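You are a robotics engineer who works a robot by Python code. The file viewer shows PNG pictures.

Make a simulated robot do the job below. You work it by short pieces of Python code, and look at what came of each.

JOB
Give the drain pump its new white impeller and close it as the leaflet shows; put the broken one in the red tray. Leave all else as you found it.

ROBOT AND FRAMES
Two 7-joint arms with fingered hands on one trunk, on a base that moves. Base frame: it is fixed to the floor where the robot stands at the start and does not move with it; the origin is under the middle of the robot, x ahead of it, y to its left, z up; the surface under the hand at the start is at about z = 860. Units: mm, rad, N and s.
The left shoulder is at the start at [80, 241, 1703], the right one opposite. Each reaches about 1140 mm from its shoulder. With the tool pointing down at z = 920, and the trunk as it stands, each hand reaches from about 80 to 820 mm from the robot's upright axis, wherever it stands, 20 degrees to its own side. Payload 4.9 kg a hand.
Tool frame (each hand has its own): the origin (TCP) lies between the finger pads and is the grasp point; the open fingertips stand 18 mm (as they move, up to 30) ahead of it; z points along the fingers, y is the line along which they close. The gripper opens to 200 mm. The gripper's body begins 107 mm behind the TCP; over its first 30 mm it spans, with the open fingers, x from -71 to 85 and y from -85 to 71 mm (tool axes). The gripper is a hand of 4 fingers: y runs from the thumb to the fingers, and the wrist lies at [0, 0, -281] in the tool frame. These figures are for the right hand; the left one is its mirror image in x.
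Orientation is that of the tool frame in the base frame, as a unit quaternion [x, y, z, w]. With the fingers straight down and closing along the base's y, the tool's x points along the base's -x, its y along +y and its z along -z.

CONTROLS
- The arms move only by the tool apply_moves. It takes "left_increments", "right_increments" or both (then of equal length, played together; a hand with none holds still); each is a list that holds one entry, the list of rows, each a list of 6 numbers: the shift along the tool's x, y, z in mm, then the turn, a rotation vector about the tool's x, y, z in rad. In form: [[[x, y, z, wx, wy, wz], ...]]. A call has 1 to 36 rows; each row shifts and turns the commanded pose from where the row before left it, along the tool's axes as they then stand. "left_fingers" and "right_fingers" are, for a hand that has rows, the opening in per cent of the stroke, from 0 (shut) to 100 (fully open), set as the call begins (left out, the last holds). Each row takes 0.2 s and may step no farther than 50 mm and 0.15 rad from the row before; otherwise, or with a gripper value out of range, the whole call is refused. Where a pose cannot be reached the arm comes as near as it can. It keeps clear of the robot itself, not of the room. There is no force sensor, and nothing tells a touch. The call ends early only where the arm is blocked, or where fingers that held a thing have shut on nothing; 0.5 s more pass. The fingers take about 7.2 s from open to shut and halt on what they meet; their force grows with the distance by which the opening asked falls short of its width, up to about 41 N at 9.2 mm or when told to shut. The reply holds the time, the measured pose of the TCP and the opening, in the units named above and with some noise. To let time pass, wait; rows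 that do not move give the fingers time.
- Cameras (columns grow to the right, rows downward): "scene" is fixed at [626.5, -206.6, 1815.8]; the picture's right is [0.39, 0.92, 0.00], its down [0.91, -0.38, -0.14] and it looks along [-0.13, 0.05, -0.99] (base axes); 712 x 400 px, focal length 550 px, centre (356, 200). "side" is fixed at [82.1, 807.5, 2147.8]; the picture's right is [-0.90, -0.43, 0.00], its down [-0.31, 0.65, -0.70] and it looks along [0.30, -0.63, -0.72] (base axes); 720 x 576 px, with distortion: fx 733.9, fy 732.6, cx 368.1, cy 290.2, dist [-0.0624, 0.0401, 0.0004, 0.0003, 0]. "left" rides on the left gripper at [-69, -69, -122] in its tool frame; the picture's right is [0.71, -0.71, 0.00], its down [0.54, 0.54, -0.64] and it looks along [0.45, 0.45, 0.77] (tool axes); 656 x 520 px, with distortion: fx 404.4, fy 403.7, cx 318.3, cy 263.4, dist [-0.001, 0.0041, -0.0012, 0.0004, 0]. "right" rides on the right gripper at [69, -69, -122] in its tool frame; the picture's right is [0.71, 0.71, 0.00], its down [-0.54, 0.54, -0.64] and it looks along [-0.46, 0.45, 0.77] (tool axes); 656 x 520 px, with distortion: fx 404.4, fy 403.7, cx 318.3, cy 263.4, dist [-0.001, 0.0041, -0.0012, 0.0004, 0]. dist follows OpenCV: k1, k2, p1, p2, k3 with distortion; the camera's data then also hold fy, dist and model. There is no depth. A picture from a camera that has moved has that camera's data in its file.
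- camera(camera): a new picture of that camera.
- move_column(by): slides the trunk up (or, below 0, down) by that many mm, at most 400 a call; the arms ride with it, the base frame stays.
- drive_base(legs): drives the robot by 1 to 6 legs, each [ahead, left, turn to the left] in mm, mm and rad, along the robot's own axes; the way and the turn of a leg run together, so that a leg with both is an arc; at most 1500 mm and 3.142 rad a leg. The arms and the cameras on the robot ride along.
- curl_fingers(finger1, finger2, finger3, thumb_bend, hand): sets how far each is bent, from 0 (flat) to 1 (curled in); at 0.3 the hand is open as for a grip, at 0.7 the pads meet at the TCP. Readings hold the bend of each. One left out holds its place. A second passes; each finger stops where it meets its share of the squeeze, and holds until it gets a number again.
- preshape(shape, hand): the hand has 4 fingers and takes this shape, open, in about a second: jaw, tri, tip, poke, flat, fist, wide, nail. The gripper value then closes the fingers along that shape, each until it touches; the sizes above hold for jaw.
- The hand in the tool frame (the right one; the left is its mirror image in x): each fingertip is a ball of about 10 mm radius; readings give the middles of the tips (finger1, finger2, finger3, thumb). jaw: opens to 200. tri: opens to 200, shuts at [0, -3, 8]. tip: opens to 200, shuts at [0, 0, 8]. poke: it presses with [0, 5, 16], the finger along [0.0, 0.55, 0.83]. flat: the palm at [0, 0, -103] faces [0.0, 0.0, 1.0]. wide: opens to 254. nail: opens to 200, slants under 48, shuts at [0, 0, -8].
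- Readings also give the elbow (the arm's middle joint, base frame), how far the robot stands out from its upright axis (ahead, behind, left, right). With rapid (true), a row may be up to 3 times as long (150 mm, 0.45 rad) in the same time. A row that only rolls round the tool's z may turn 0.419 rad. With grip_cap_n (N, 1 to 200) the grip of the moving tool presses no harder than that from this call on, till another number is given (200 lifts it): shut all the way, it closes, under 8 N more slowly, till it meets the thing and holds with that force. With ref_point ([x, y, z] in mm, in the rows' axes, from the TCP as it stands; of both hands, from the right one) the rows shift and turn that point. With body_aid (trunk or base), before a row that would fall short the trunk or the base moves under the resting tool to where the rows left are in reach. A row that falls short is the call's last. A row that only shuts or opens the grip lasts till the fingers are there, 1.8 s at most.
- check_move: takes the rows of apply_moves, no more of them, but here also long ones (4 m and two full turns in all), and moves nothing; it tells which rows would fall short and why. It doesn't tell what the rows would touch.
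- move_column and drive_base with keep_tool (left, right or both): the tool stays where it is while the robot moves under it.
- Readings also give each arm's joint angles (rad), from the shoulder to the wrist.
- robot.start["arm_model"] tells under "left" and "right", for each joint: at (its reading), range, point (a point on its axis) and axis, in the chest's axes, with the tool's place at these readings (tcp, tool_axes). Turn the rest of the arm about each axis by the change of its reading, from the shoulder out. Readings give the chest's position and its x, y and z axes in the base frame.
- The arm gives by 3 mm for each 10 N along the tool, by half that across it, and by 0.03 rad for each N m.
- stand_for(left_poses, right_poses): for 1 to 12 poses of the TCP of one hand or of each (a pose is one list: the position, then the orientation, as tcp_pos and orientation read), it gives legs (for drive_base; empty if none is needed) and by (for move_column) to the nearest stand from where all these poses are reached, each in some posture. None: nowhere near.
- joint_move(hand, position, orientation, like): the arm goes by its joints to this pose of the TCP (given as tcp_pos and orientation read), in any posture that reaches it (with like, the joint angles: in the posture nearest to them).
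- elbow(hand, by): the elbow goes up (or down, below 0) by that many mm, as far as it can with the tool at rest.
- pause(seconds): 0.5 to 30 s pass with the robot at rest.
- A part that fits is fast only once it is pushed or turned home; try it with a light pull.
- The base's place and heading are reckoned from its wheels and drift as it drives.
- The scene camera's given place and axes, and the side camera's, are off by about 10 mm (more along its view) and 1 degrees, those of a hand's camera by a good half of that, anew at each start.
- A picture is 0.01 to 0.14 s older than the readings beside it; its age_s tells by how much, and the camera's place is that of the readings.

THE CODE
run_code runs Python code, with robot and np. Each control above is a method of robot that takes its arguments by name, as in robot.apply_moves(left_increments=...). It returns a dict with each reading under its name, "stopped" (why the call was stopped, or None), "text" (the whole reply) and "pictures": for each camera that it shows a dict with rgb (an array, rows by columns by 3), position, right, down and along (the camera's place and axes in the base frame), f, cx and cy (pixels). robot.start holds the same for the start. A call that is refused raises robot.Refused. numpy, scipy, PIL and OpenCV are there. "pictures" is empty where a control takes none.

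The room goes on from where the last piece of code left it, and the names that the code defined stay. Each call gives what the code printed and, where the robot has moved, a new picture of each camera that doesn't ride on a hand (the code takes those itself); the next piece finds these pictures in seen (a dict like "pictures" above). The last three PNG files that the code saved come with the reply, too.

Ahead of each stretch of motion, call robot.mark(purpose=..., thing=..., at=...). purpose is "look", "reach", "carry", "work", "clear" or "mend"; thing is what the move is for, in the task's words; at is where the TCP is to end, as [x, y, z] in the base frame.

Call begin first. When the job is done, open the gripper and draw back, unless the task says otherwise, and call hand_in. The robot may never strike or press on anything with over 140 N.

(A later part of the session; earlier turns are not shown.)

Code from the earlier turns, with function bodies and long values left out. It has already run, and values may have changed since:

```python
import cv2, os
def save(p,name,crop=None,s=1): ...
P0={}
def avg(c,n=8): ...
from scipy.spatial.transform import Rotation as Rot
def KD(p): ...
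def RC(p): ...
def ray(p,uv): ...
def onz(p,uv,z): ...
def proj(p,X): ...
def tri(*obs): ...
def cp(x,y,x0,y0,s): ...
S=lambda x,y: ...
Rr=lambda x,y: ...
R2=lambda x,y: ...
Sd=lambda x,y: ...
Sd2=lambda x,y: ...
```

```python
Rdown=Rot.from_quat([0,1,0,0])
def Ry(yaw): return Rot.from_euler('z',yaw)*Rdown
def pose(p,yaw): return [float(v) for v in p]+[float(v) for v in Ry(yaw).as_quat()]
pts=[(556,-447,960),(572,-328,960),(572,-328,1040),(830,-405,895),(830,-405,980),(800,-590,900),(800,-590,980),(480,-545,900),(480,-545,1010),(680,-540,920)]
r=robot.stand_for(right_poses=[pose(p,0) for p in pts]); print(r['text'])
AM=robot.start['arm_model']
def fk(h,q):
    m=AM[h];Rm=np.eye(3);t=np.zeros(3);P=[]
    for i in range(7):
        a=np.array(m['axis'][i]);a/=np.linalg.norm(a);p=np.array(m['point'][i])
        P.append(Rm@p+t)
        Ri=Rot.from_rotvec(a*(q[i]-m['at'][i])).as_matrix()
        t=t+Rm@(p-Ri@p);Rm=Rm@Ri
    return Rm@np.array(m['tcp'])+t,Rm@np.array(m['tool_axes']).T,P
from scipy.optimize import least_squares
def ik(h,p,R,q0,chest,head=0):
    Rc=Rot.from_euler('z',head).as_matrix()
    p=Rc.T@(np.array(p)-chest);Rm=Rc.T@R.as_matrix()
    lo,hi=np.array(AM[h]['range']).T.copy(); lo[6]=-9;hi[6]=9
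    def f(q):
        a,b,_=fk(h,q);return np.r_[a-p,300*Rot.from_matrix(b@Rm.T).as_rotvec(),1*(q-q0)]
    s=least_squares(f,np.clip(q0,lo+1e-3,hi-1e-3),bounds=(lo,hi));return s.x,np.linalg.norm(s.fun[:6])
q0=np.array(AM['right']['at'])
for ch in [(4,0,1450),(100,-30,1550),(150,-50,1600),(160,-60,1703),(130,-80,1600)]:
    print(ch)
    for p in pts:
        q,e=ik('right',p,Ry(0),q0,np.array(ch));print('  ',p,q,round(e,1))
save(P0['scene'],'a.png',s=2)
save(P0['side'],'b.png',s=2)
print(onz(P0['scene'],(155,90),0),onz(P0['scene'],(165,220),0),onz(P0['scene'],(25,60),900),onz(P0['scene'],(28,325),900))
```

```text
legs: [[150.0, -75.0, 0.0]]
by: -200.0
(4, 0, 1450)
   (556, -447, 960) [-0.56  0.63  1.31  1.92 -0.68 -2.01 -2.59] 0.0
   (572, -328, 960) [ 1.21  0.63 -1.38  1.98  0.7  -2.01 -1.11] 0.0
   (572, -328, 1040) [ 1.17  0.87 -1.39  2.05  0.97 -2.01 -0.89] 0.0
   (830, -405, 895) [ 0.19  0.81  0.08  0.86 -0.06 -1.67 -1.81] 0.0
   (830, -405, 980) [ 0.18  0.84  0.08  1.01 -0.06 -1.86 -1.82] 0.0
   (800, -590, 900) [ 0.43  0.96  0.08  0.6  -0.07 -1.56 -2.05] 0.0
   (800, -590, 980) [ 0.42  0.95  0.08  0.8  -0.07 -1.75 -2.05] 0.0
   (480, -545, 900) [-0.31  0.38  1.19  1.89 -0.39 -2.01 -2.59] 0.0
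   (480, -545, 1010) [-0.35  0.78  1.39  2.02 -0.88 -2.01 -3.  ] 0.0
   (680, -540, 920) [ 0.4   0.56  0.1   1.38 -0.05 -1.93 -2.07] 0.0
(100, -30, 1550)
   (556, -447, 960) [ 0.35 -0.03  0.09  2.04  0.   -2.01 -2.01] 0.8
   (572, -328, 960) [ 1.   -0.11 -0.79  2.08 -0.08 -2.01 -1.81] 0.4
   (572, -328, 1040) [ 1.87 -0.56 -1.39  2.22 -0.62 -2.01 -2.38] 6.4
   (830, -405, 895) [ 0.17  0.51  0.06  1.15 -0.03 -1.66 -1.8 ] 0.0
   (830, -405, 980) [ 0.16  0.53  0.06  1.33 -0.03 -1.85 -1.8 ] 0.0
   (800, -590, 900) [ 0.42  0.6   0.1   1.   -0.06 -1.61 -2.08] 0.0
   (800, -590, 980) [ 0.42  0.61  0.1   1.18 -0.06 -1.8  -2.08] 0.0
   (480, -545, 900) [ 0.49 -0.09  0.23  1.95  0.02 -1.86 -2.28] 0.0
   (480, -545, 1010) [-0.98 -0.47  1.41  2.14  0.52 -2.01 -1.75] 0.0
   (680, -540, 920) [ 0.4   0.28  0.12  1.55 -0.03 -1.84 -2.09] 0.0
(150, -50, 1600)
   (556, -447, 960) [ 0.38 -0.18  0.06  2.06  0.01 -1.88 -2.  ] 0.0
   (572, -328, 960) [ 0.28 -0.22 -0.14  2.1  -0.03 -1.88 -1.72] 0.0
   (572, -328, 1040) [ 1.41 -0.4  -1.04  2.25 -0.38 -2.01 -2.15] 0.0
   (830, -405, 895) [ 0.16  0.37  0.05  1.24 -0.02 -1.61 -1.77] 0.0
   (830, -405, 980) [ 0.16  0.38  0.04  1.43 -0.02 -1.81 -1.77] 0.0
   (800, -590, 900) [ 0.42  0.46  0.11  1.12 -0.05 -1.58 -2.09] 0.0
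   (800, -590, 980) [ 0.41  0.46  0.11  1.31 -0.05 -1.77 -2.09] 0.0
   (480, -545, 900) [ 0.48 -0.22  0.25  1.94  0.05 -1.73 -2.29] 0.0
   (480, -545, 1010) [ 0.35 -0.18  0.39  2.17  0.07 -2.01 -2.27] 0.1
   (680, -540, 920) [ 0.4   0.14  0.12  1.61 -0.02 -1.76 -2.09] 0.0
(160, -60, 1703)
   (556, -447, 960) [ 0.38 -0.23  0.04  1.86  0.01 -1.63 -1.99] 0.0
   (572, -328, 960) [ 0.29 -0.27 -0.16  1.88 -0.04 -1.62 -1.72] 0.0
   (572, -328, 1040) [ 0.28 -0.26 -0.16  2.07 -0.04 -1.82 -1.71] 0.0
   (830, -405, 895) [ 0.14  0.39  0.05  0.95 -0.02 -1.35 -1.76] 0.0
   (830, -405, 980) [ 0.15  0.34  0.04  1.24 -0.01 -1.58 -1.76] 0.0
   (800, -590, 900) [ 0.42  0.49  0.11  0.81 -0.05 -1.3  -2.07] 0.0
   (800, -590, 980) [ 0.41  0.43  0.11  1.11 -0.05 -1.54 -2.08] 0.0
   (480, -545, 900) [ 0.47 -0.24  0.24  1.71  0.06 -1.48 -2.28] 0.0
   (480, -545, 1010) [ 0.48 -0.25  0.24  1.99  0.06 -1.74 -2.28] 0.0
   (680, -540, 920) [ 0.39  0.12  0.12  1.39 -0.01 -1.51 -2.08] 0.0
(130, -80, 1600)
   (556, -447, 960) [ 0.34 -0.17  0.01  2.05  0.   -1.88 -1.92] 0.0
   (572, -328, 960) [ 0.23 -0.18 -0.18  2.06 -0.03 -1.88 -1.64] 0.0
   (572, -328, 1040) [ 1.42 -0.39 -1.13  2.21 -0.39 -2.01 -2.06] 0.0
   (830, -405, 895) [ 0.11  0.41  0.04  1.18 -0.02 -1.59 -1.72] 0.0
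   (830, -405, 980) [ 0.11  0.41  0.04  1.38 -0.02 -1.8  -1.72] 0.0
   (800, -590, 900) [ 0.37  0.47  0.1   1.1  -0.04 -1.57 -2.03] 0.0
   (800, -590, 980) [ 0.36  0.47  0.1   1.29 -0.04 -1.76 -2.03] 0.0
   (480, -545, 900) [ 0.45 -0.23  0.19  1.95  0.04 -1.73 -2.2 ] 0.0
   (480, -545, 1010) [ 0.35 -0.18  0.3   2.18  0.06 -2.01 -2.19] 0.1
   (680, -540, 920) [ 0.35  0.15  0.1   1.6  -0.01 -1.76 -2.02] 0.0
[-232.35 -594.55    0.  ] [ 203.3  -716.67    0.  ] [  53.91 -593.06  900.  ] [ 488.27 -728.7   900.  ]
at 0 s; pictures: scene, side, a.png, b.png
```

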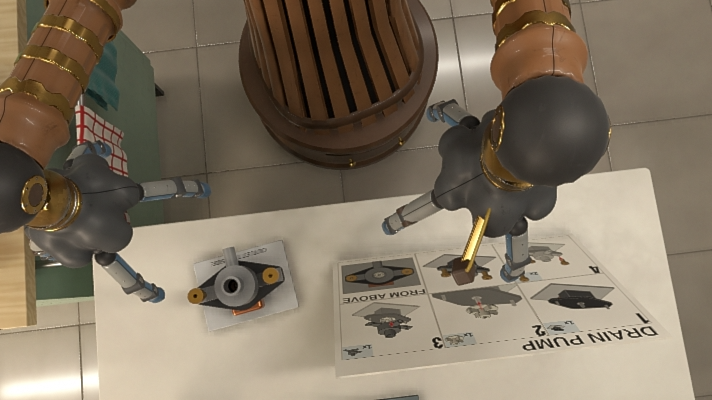

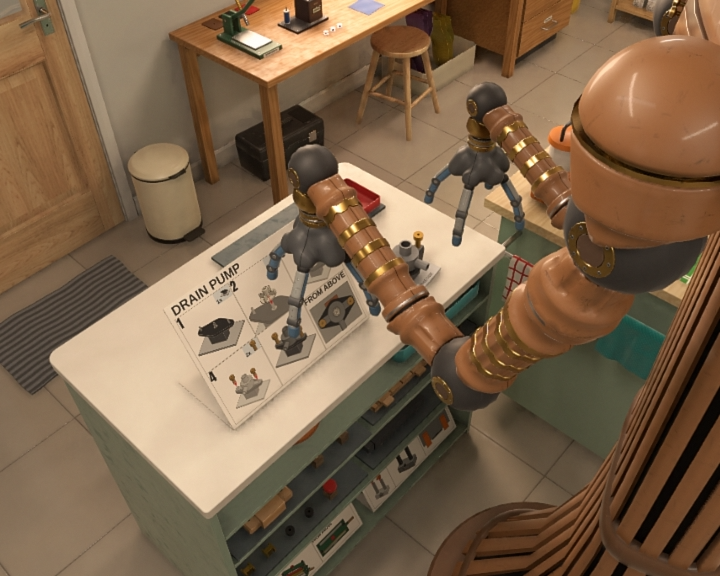

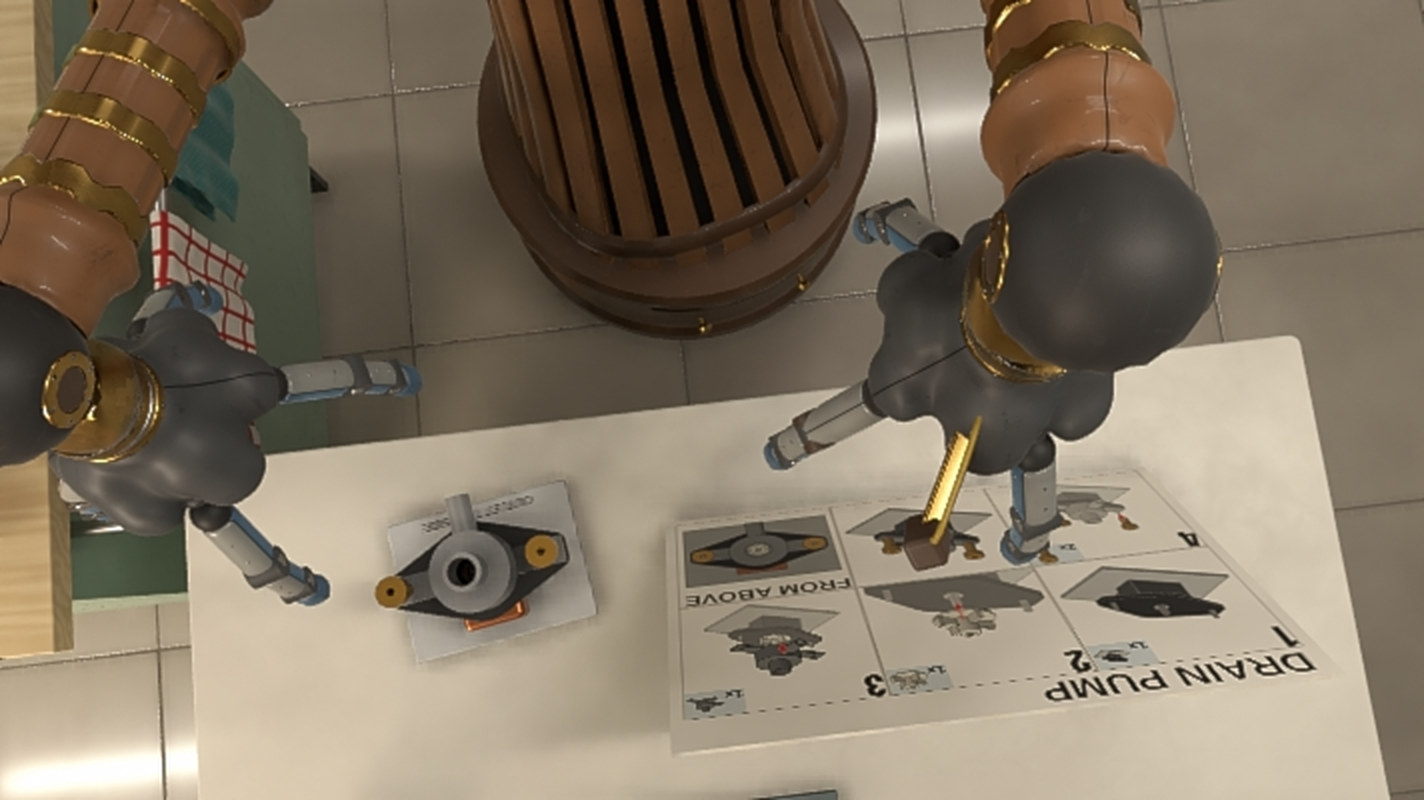

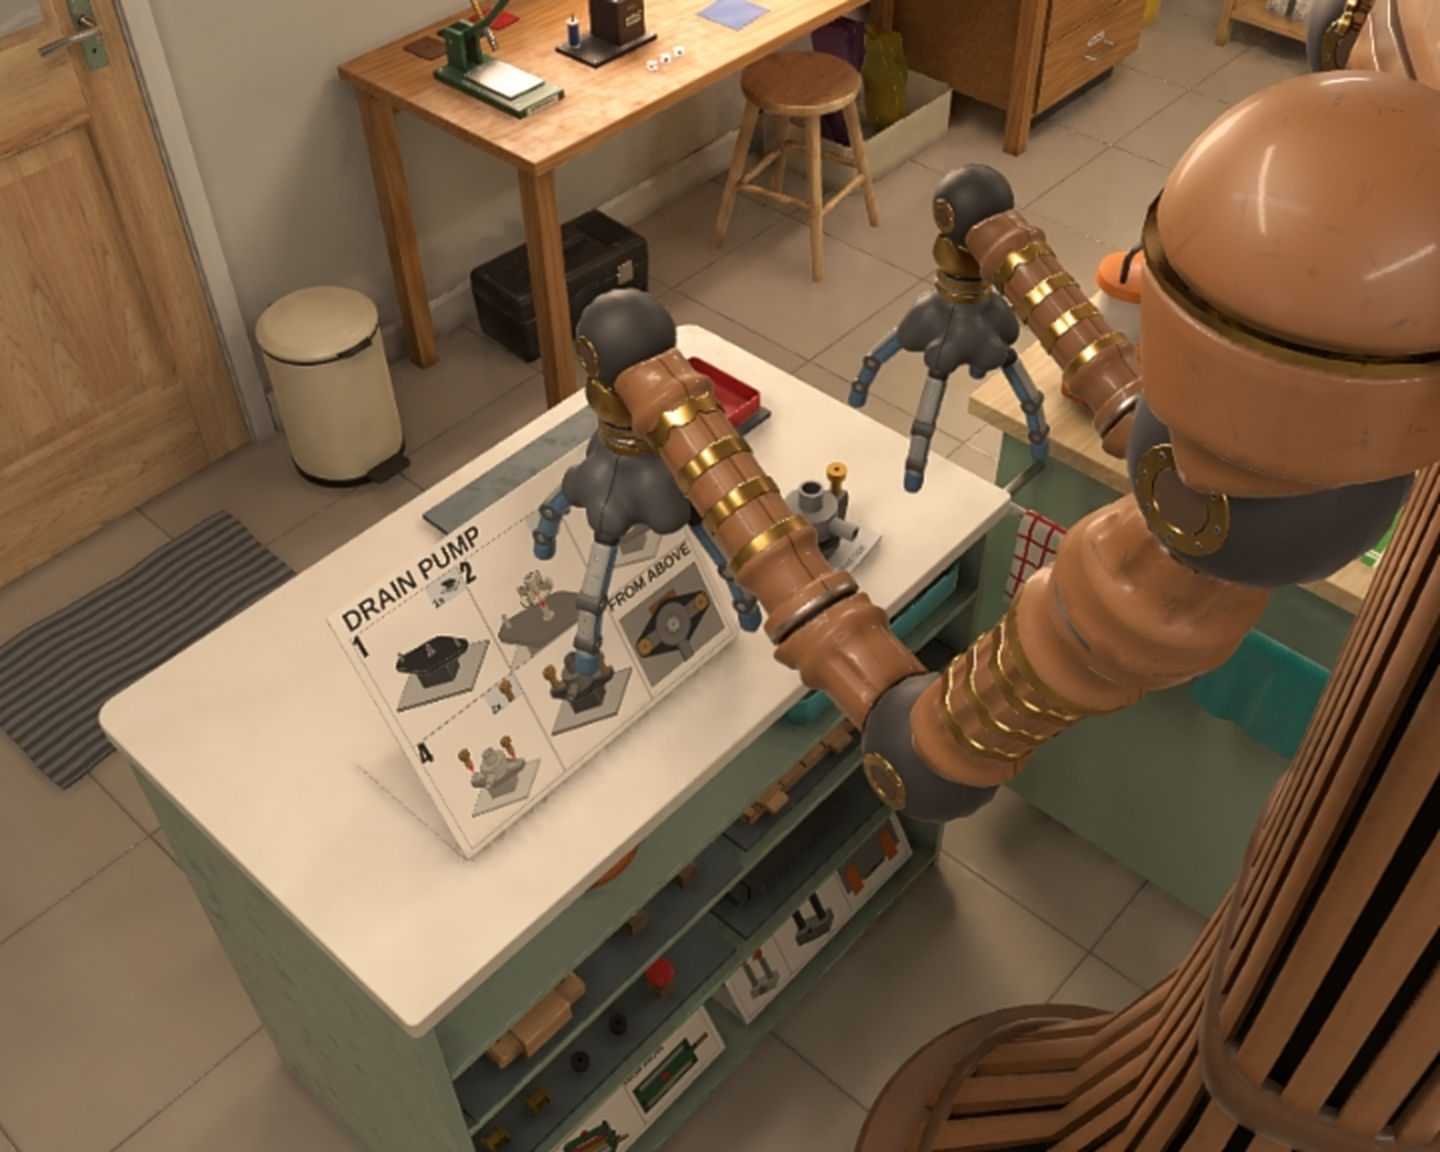

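```python
last=robot.start
CMD={h:[np.array(last[h+'_tcp_pos'],float),Rdown] for h in ['left','right']}
def yaw_of(R): 
    M=(R*Rdown.inv()).as_matrix(); return np.arctan2(M[1,0],M[0,0])
def show(r,h='right'):
    R=Rot.from_quat(r[h+'_orientation'])
    print('t',r['time_s'],'stop',r['stopped'],'pos',np.array(r[h+'_tcp_pos']),'cmd',CMD[h][0],'yaw %.3f'%yaw_of(R),'z',(R.as_matrix()[:2,2]*1000).round(0),'w',r[h+'_gripper_width'],'q',np.array(r[h+'_joint angles']))
def rows_for(h,poses):
    p,R=CMD[h];rows=[]
    for p2,R2_ in poses:
        rows.append([float(v) for v in np.r_[R.inv().apply(np.array(p2)-p),(R.inv()*R2_).as_rotvec()]]);p,R=np.array(p2,float),R2_
    return rows
def play(poses,h='right',w=None,quiet=False,**kw):
    global last
    for i in range(0,len(poses),36):
        ch=poses[i:i+36];a={h+'_increments':[rows_for(h,ch)]}
        if w is not None and i==0: a[h+'_fingers']=w/2
        last=robot.apply_moves(**a,**kw);CMD[h]=[np.array(ch[-1][0],float),ch[-1][1]]
        if last['stopped']:
            print(last['text']);raise RuntimeError('stopped')
    if not quiet: show(last,h)
    return last
def line(p1,dyaw=0,h='right',step=30,start=None,n=None):
    p0,R0=start or CMD[h];p1=np.array(p1,float)
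    n=n or max(1,int(np.ceil(np.linalg.norm(p1-p0)/step)),int(np.ceil(abs(dyaw)/0.145)))
    return [(p0+(p1-p0)*k/n,Rot.from_euler('z',dyaw*k/n)*R0) for k in range(1,n+1)]
print([robot.camera(camera='right')['pictures']['right']['position'] for i in range(4)])
print(robot.camera(camera='right').keys())
ps=line((400,300,1090),h='left',step=35)
print(robot.check_move(left_increments=[rows_for('left',ps)])['text'])
robot.mark(purpose='clear',thing='leaflet',at=[400,300,1090])
play(ps,'left')
print(last['pictures'].keys())
robot.mark(purpose='reach',thing='drain pump',at=[571,-546,1070])
last=robot.drive_base(legs=[[140,-80,0]]);print(last['text'])
P1={c:avg(c) for c in ['right','scene','side']}
save(P1['right'],'a.png',s=1.6);save(P1['side'],'b.png',crop=(150,150,470,440),s=4)
save(np.rot90(P1['scene']['rgb'][220:390,320:680],2),'c.png',s=4)
```

```text
[array([ 363.3, -535.9, 1191.8]), array([ 363.3, -535.9, 1191.8]), array([ 363.3, -535.9, 1191.8]), array([ 363.3, -535.9, 1191.8])]
dict_keys(['stopped', 'text', 'taken', 'pictures'])
every row is in reach
left fingertips at the last pose, as now bent (base frame): [[509.0, 302.0, 1082.0], [399.0, 412.0, 1082.0], [289.0, 302.0, 1082.0], [399.0, 192.0, 1082.0]]
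t 4.0 stop None pos [ 399.9  302.6 1088.5] cmd [ 400.  300. 1090.] yaw 0.000 z [0. 0.] w 199.9 q [-1.59  0.59  2.23  2.2  -0.47 -1.79  0.74]
dict_keys([])
time_s: 6.1
left_tcp_pos: [540.8, 224.3, 1089.4]
left_orientation: [-0.001, 1.0, 0.001, -0.001]
left_gripper_width: 199.9
left_shape: jaw
left_bend: [0.3, 0.3, 0.3, 0.3]
left_fingertips: [[-109.3, 0.4, 7.4], [0.1, 109.8, 8.2], [109.6, -0.3, 8.5], [0.0, -109.1, 7.7]]
left_joint angles: [-1.592, 0.593, 2.227, 2.203, -0.471, -1.787, 0.735]
left_elbow: [249.3, -68.8, 1319.4]
right_tcp_pos: [573.8, -544.6, 1070.0]
right_orientation: [-0.001, 1.0, 0.001, -0.001]
right_gripper_width: 200.1
right_shape: jaw
right_bend: [0.3, 0.3, 0.3, 0.3]
right_fingertips: [[108.8, -0.6, 8.3], [-0.4, 108.7, 8.1], [-109.0, -0.1, 7.8], [-0.3, -110.1, 8.2]]
right_joint angles: [0.419, -0.066, 0.145, 1.977, 0.01, -1.911, -2.131]
right_elbow: [230.5, -329.0, 1252.3]
trunk travel left (down, up): [-721.0, 119.0]
robot x, y, heading: [141.0, -83.1, -0.001]
stands out: [552.0, 300.0, 423.0, 588.0]
chest position: [146.2, -82.3, 1703.1]
chest axes: [[1.0, 0.0009, -0.0033], [-0.0009, 1.0, 0.0017], [0.0033, -0.0017, 1.0]]
at 6 s; pictures: scene, side, a.png, b.png, c.png
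```

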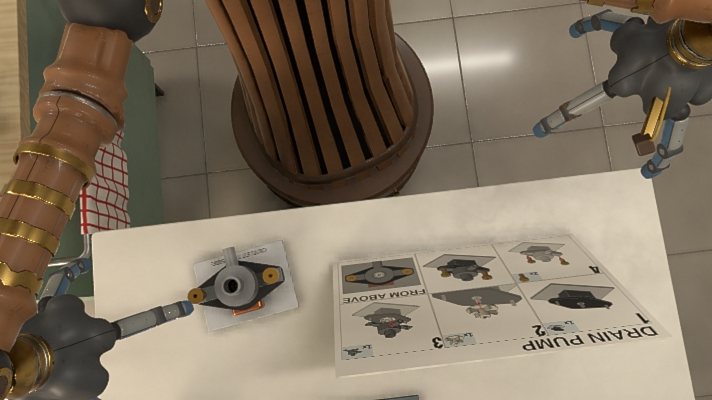

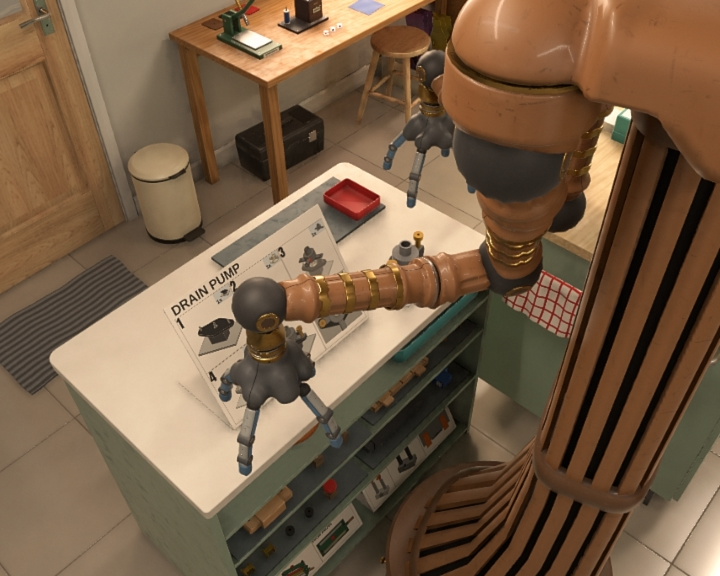

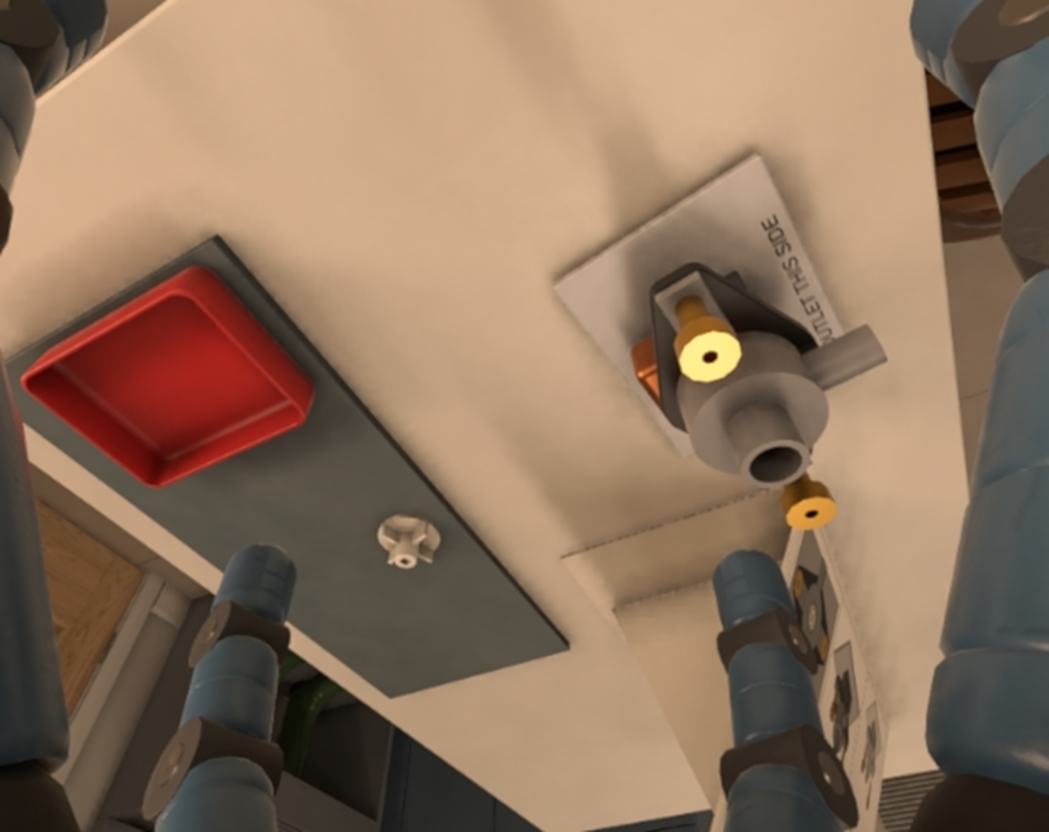

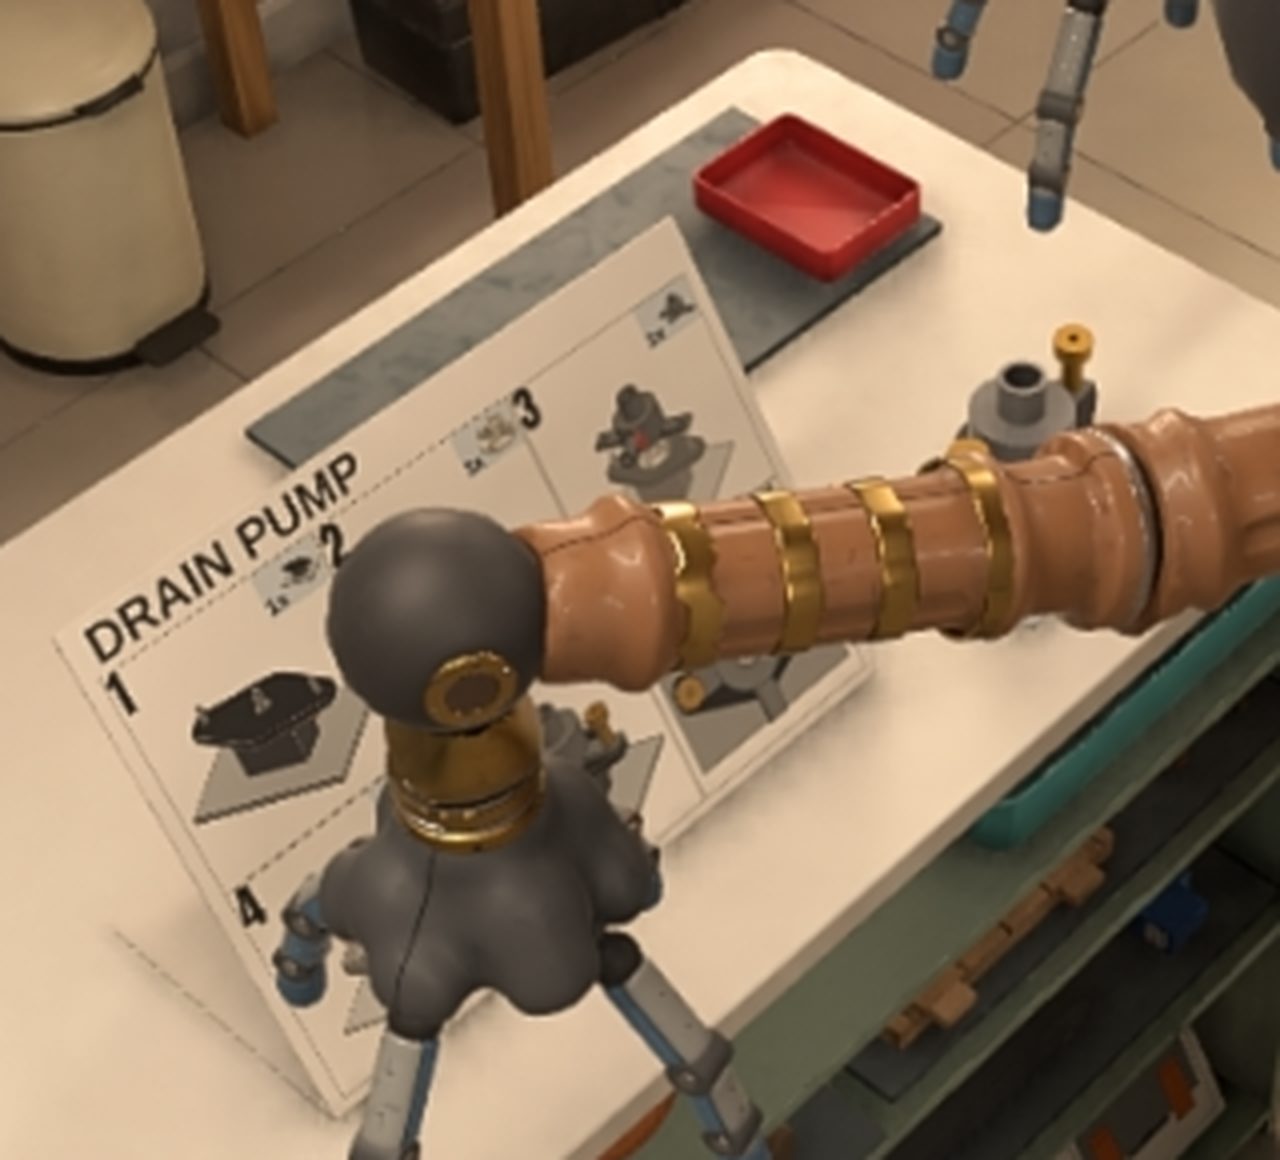

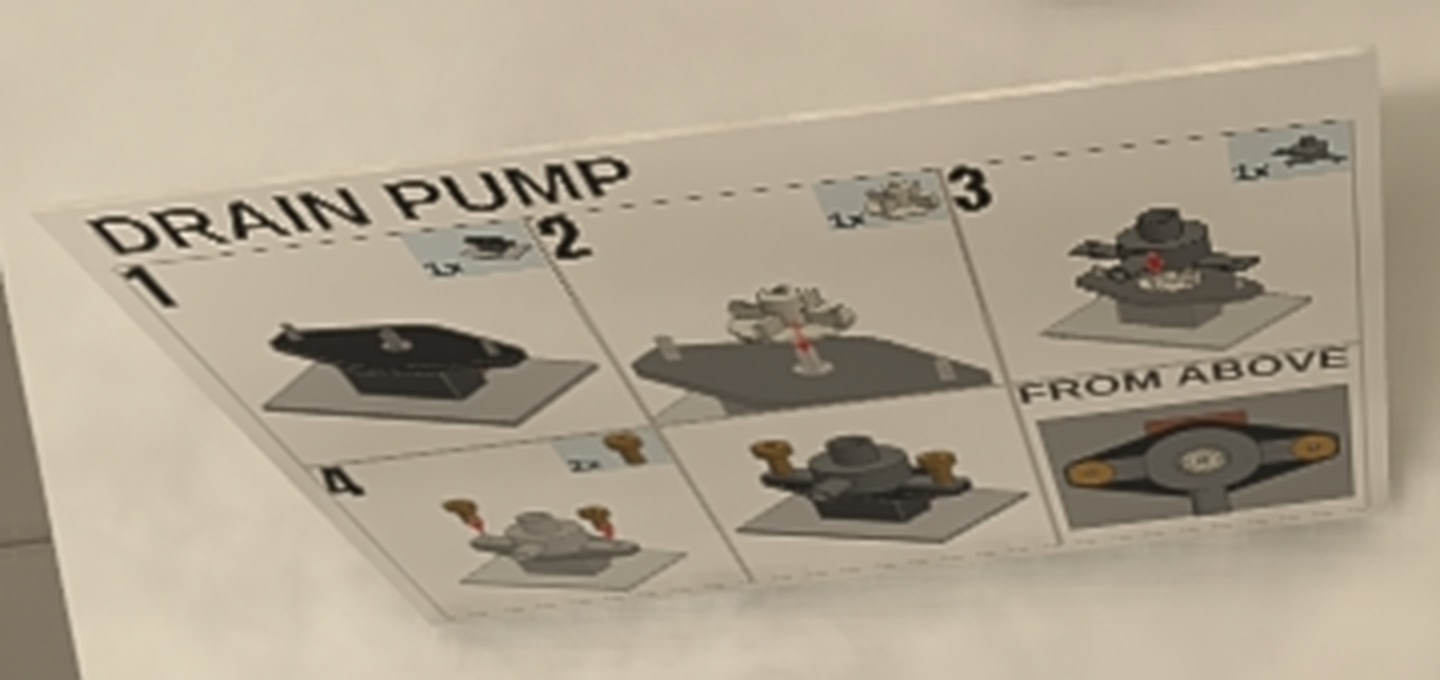

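```python
save(P1['right'],'a.png',crop=(335,85,565,345),s=4)
save(P1['right'],'b.png',crop=(220,305,290,370),s=14)
print({k:v for k,v in P1['right'].items() if k!='rgb'})
def darkc(p,uv,r=5):
    g=p['rgb'].mean(2);x,y=int(round(uv[0])),int(round(uv[1]))
    for it in range(3):
        yy,xx=np.mgrid[y-r:y+r+1,x-r:x+r+1];G=g[y-r:y+r+1,x-r:x+r+1];rr=np.hypot(xx-x,yy-y)
        bg=np.median(G[(rr>r-1.5)&(rr<=r)]);W=np.clip((bg-G)/(bg-G.min())-0.2,0,None)*(rr<=r)
        c=np.array([(W*xx).sum(),(W*yy).sum()])/W.sum();x,y=int(round(c[0])),int(round(c[1]))
    return c
a0=darkc(P0['right'],Rr(226,558)[1],7);b0=darkc(P0['right'],Rr(617,887)[1],6)
a1=darkc(P1['right'],(443,222),8);b1=darkc(P1['right'],(507,320),6)
print(a0,b0,a1,b1)
A=tri((P0['right'],a0),(P1['right'],a1));B=tri((P0['right'],b0),(P1['right'],b1));print(A,B,np.linalg.norm(A[0]-B[0]))
print('imp',tri(R2(515,762),(P1['right'],darkc(P1['right'],(252.5,350),4))))
Q=lambda x,y:(P1['right'],cp(x,y,0,0,1.6))
print('plate1',tri(Rr(450,72),Q(756,155)),'plate3',tri(Rr(73,352),Q(555,288)),'mat',tri(R2(1008,945),Q(569,644)))
Sd3=lambda x,y:(P1['side'],cp(x,y,150,150,4))
print('leaflet top right',tri((P0['scene'],(336,378)),Sd3(672,215)))
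for a,b in [((195,283),(920,187)),((22,380),(787,114)),((153,488),(694,180)),((308,422),(830,255))]: print('tray',tri(Q(*a),Sd3(*b)))
```

```text
{'position': array([ 505.5, -614.8, 1191.8]), 'right': array([-0.71,  0.71,  0.01]), 'down': array([0.54, 0.54, 0.64]), 'along': array([ 0.45,  0.46, -0.77]), 'f': 404.4, 'cx': 318.3, 'cy': 263.4, 'fy': 403.7, 'dist': array([-0.,  0., -0.,  0.,  0.]), 'model': 'radial', 'age_s': 0.041}
[216.18 269.43] [313.94 351.69] [443.63 222.77] [507.08 320.87]
(array([ 551.35, -451.53,  971.69]), [1.8, 1.8]) (array([ 568.98, -334.98,  972.19]), [1.9, 1.9]) 117.8763539300107
imp (array([ 817.12, -405.43,  902.92]), [2.2, 2.2])
plate1 (array([ 491.41, -461.09,  873.71]), [1.9, 1.9]) plate3 (array([ 605.24, -478.41,  876.15]), [2.4, 2.4]) mat (array([ 838.51, -203.21,  873.06]), [1.7, 1.7])
leaflet top right (array([ 724.07, -275.88, 1131.21]), [2.6, 2.6])
tray (array([ 724.5 , -615.8 ,  903.48]), [2.9, 2.9])
tray (array([ 846.13, -654.14,  901.12]), [0.7, 0.7])
tray (array([ 872.53, -563.5 ,  901.49]), [1.9, 1.9])
tray (array([ 752.02, -526.54,  906.3 ]), [2.3, 2.3])
at 6 s; pictures: a.png, b.png
```

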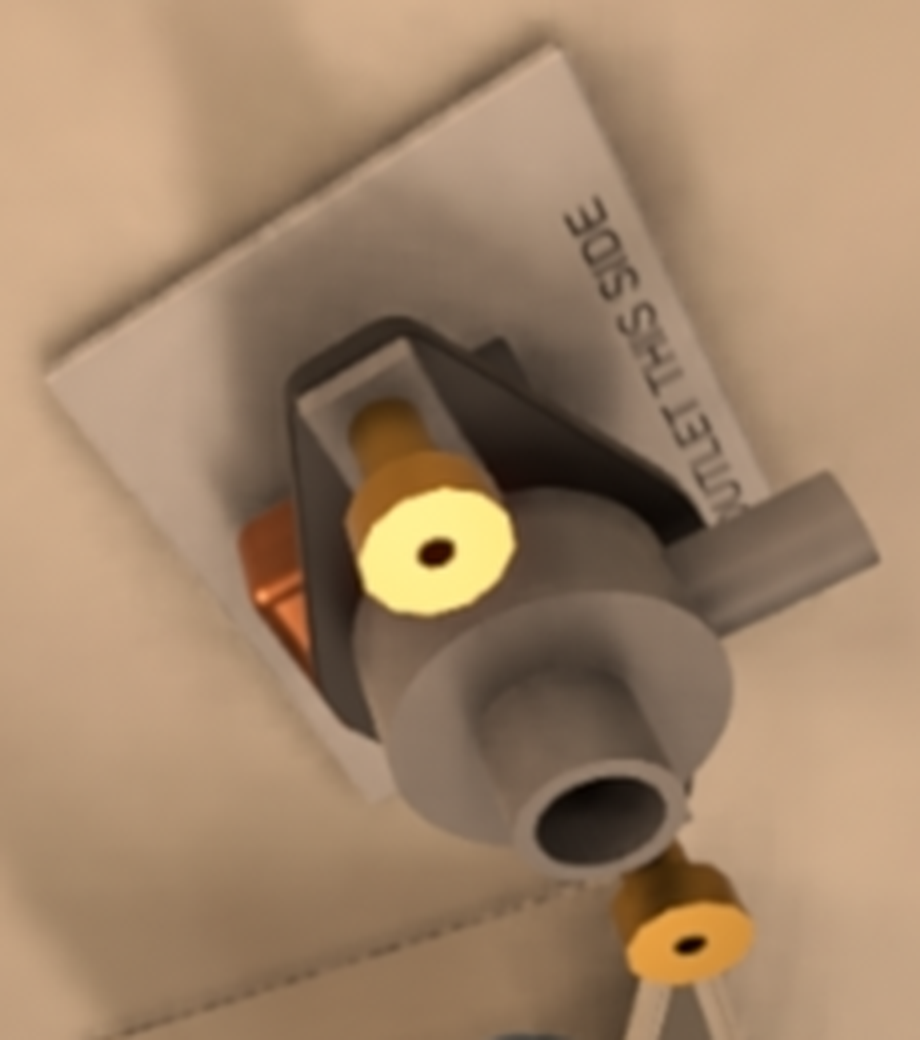

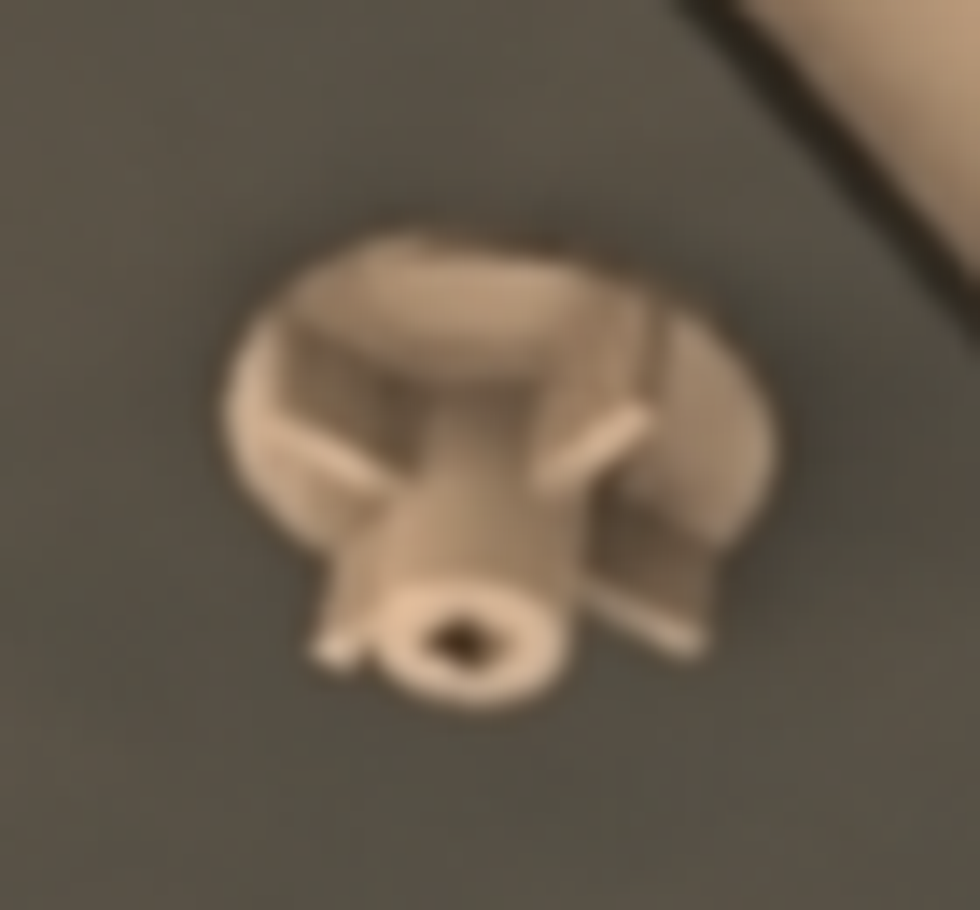

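```python
CMD['right']=[np.array([573.0,-546.0,1070.0]),Ry(0)]
CMD['left']=[np.array(last['left_tcp_pos']),Ry(0)]
V=[]
def snap(n=6):
    p=avg('right',n);p['tcp']=np.array(last['right_tcp_pos']);p['quat']=np.array(last['right_orientation']);p['cmd']=(CMD['right'][0].copy(),CMD['right'][1]);p['tips']=np.array(last['right_fingertips']);p['q']=np.array(last['right_joint angles']);p['w']=last['right_gripper_width']
    V.append(p);return p
snap()
robot.mark(purpose='reach',thing='right brass nut of the drain pump',at=[552,-450,968])
play(line((566,-505,1055),-1.57),w=52);snap()
play(line((558,-470,1040),-1.57));snap()
play(line((552,-450,1020),-1.57));snap()
for i in (1,2,3): save(V[i],f'v{i}.png',s=1.6)
print(last['text'])
```

```text
t 9.2 stop None pos [ 564.8 -503.5 1056.5] cmd [ 566. -505. 1055.] yaw -1.571 z [-3.  0.] w 51.2 q [ 0.46 -0.13  0.03  2.01  0.   -1.87 -0.48]
t 11.9 stop None pos [ 556.1 -467.4 1040.8] cmd [ 558. -470. 1040.] yaw -3.142 z [-6. -0.] w 51.7 q [ 0.57 -0.19 -0.13  2.02 -0.03 -1.83  1.13]
t 14.5 stop None pos [ 550.1 -447.3 1020.5] cmd [ 552. -450. 1020.] yaw 1.568 z [-1.  1.] w 51.7 q [ 0.8  -0.24 -0.34  2.01 -0.08 -1.78  2.66]
time_s: 14.5
left_tcp_pos: [538.9, 224.2, 1089.0]
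left_orientation: [-0.001, 1.0, 0.0, 0.0]
left_gripper_width: 199.9
left_shape: jaw
left_bend: [0.3, 0.3, 0.3, 0.3]
left_fingertips: [[-109.3, 0.4, 7.4], [0.1, 109.8, 8.2], [109.6, -0.3, 8.5], [0.0, -109.1, 7.7]]
left_joint angles: [-1.592, 0.593, 2.225, 2.203, -0.473, -1.787, 0.735]
left_elbow: [249.3, -68.8, 1319.4]
right_tcp_pos: [550.1, -447.3, 1020.5]
right_orientation: [-0.706, 0.708, 0.001, 0.0]
right_gripper_width: 51.7
right_shape: jaw
right_bend: [0.6, 0.6, 0.6, 0.6]
right_fingertips: [[35.0, 0.1, 7.6], [-0.2, 35.1, 7.9], [-34.6, -0.1, 7.6], [0.4, -36.2, 7.7]]
right_joint angles: [0.799, -0.244, -0.344, 2.007, -0.082, -1.777, 2.662]
right_elbow: [181.2, -259.3, 1260.7]
right joints allow a turn about the tool's z of: [0.349, -5.934]
trunk travel left (down, up): [-721.0, 119.0]
robot x, y, heading: [140.7, -82.9, -0.001]
stands out: [520.0, 300.0, 424.0, 463.0]
chest position: [142.5, -79.8, 1703.1]
chest axes: [[1.0, 0.001, -0.0018], [-0.001, 1.0, 0.0005], [0.0018, -0.0005, 1.0]]
at 14 s; pictures: scene, side, v1.png, v2.png, v3.png
```

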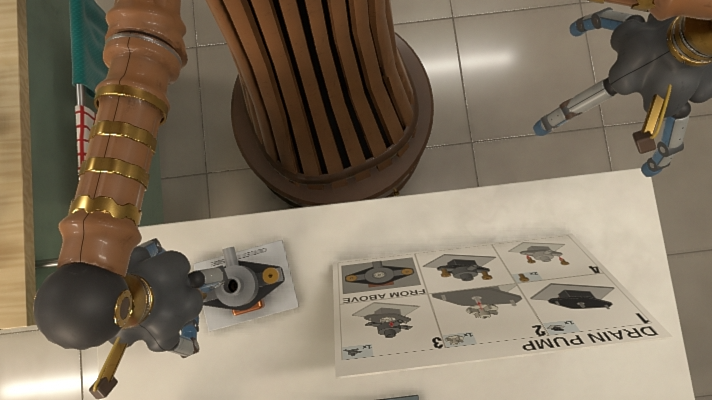

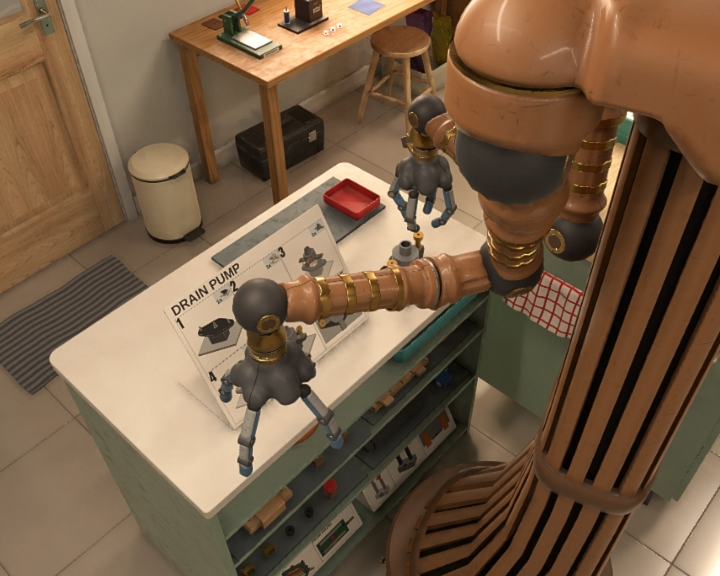

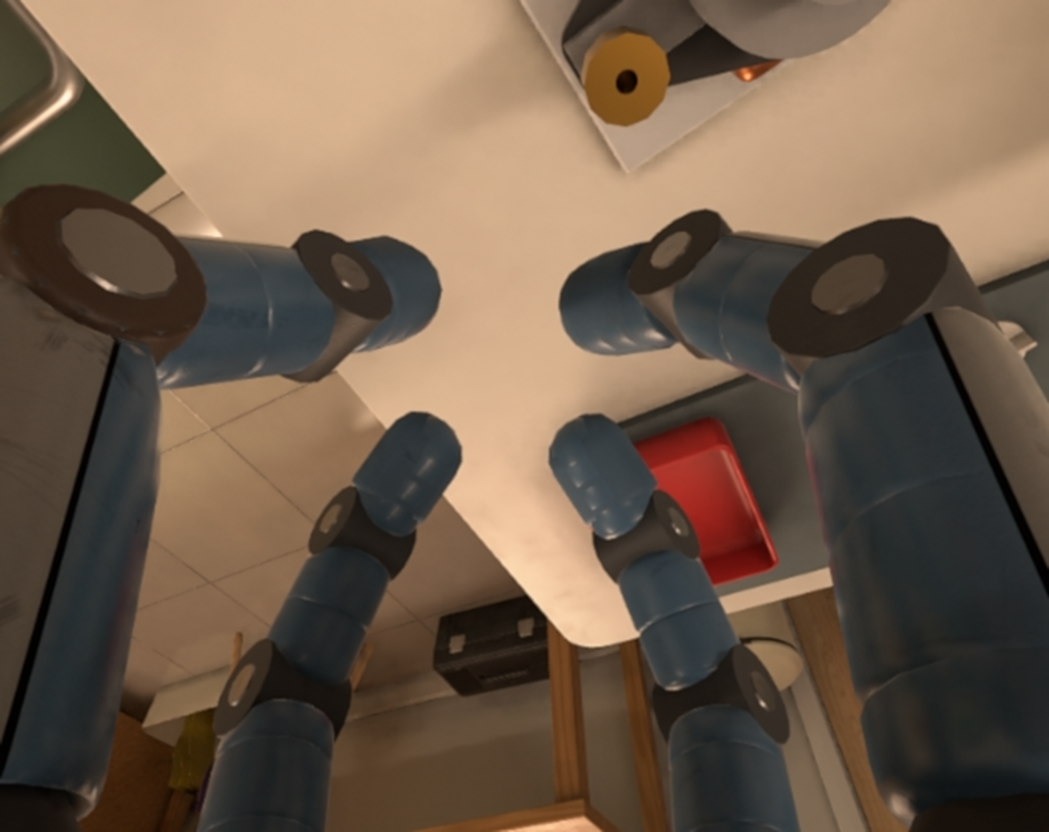

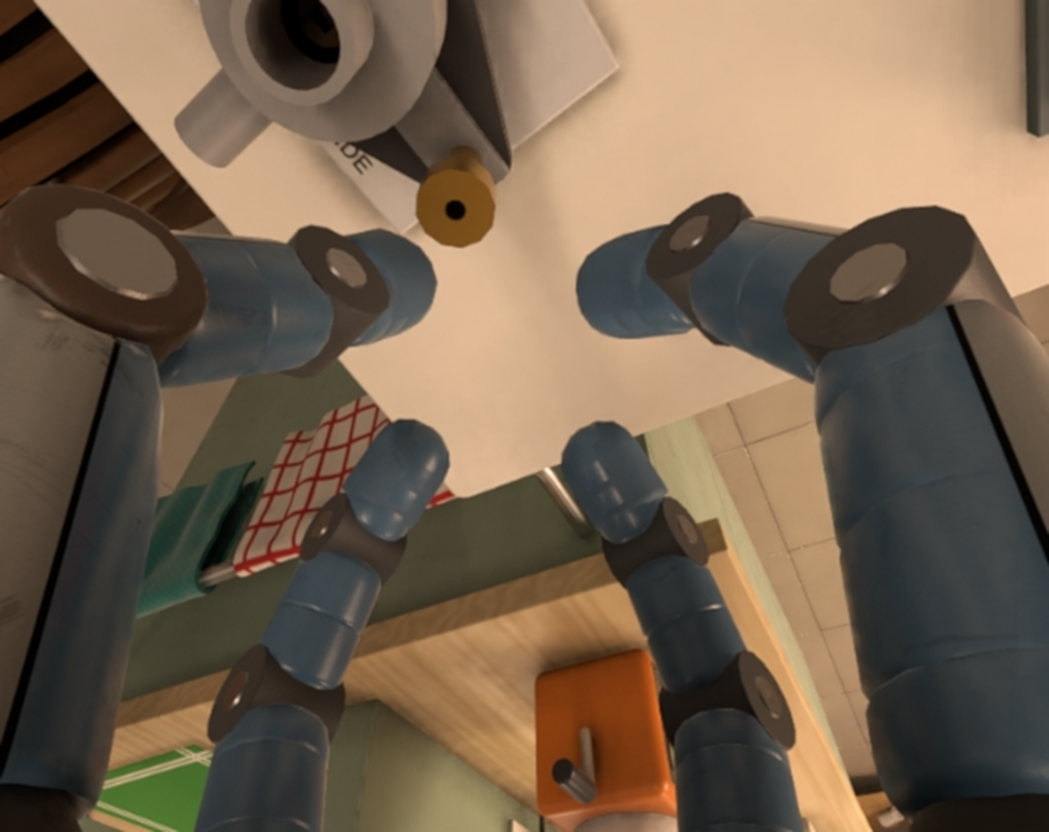

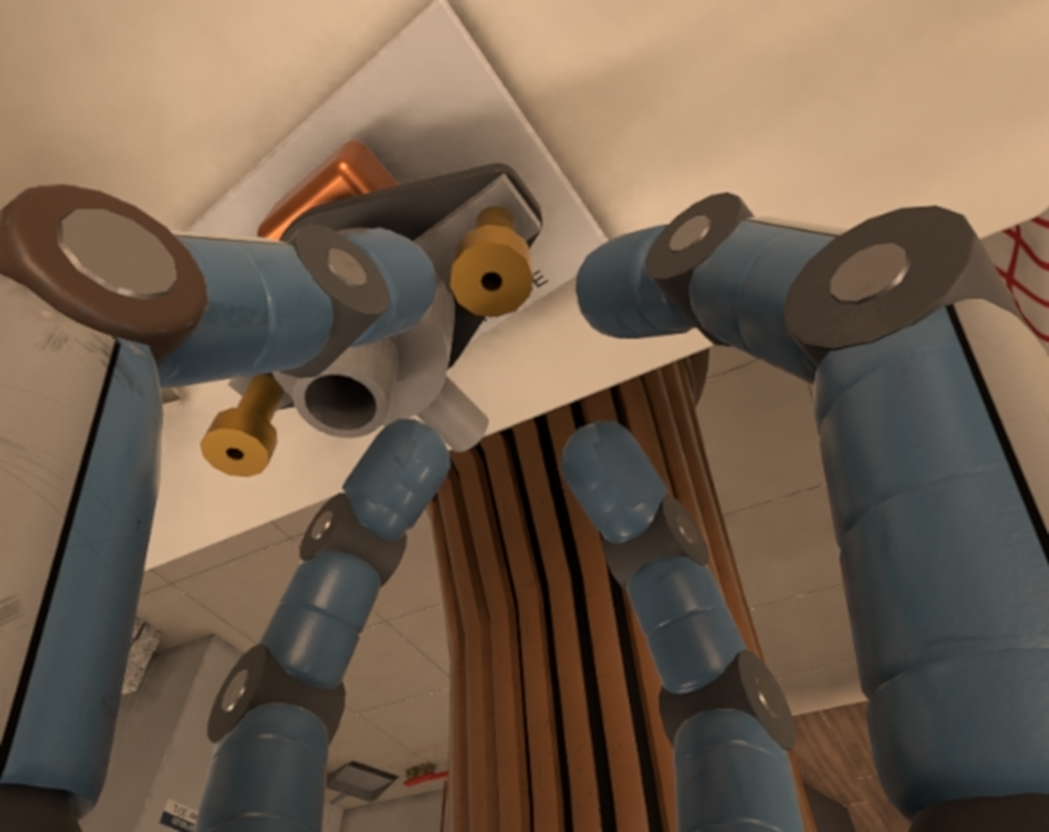

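```python
def sub(p,uv,win=4):
    g=p['rgb'].mean(2).astype(np.float32)
    c=np.array([[uv]],np.float32);cv2.cornerSubPix(g,c,(win,win),(-1,-1),(3,40,0.001));return c[0,0].astype(float)
u=lambda x,y:cp(x,y,0,0,1.6)
save(V[3],'a.png',crop=(110,0,390,310),s=4)
save(V[2],'b.png',crop=(100,0,400,170),s=4)
save(V[1],'c.png',crop=(310,0,570,120),s=4)
for v in V:
    R=Rot.from_quat(v['quat']);print(R.inv().apply(v['position']-v['tcp']),(R.inv().as_matrix()@RC(v)).ravel()*100)
```

```text
[  68.68  -69.82 -121.8 ] [ 70.68 -54.36 -45.28  70.74  54.02  45.58  -0.32 -64.25  76.63]
[  69.    -69.04 -121.41] [ 70.66 -54.12 -45.58  70.76  54.27  45.25   0.25 -64.23  76.64]
[  68.98  -66.4  -120.62] [ 70.49 -54.39 -45.53  70.93  54.11  45.18   0.06 -64.14  76.72]
[  70.13  -69.03 -121.3 ] [ 70.79 -53.93 -45.61  70.63  54.2   45.53   0.16 -64.45  76.46]
at 14 s; pictures: a.png, b.png, c.png
```

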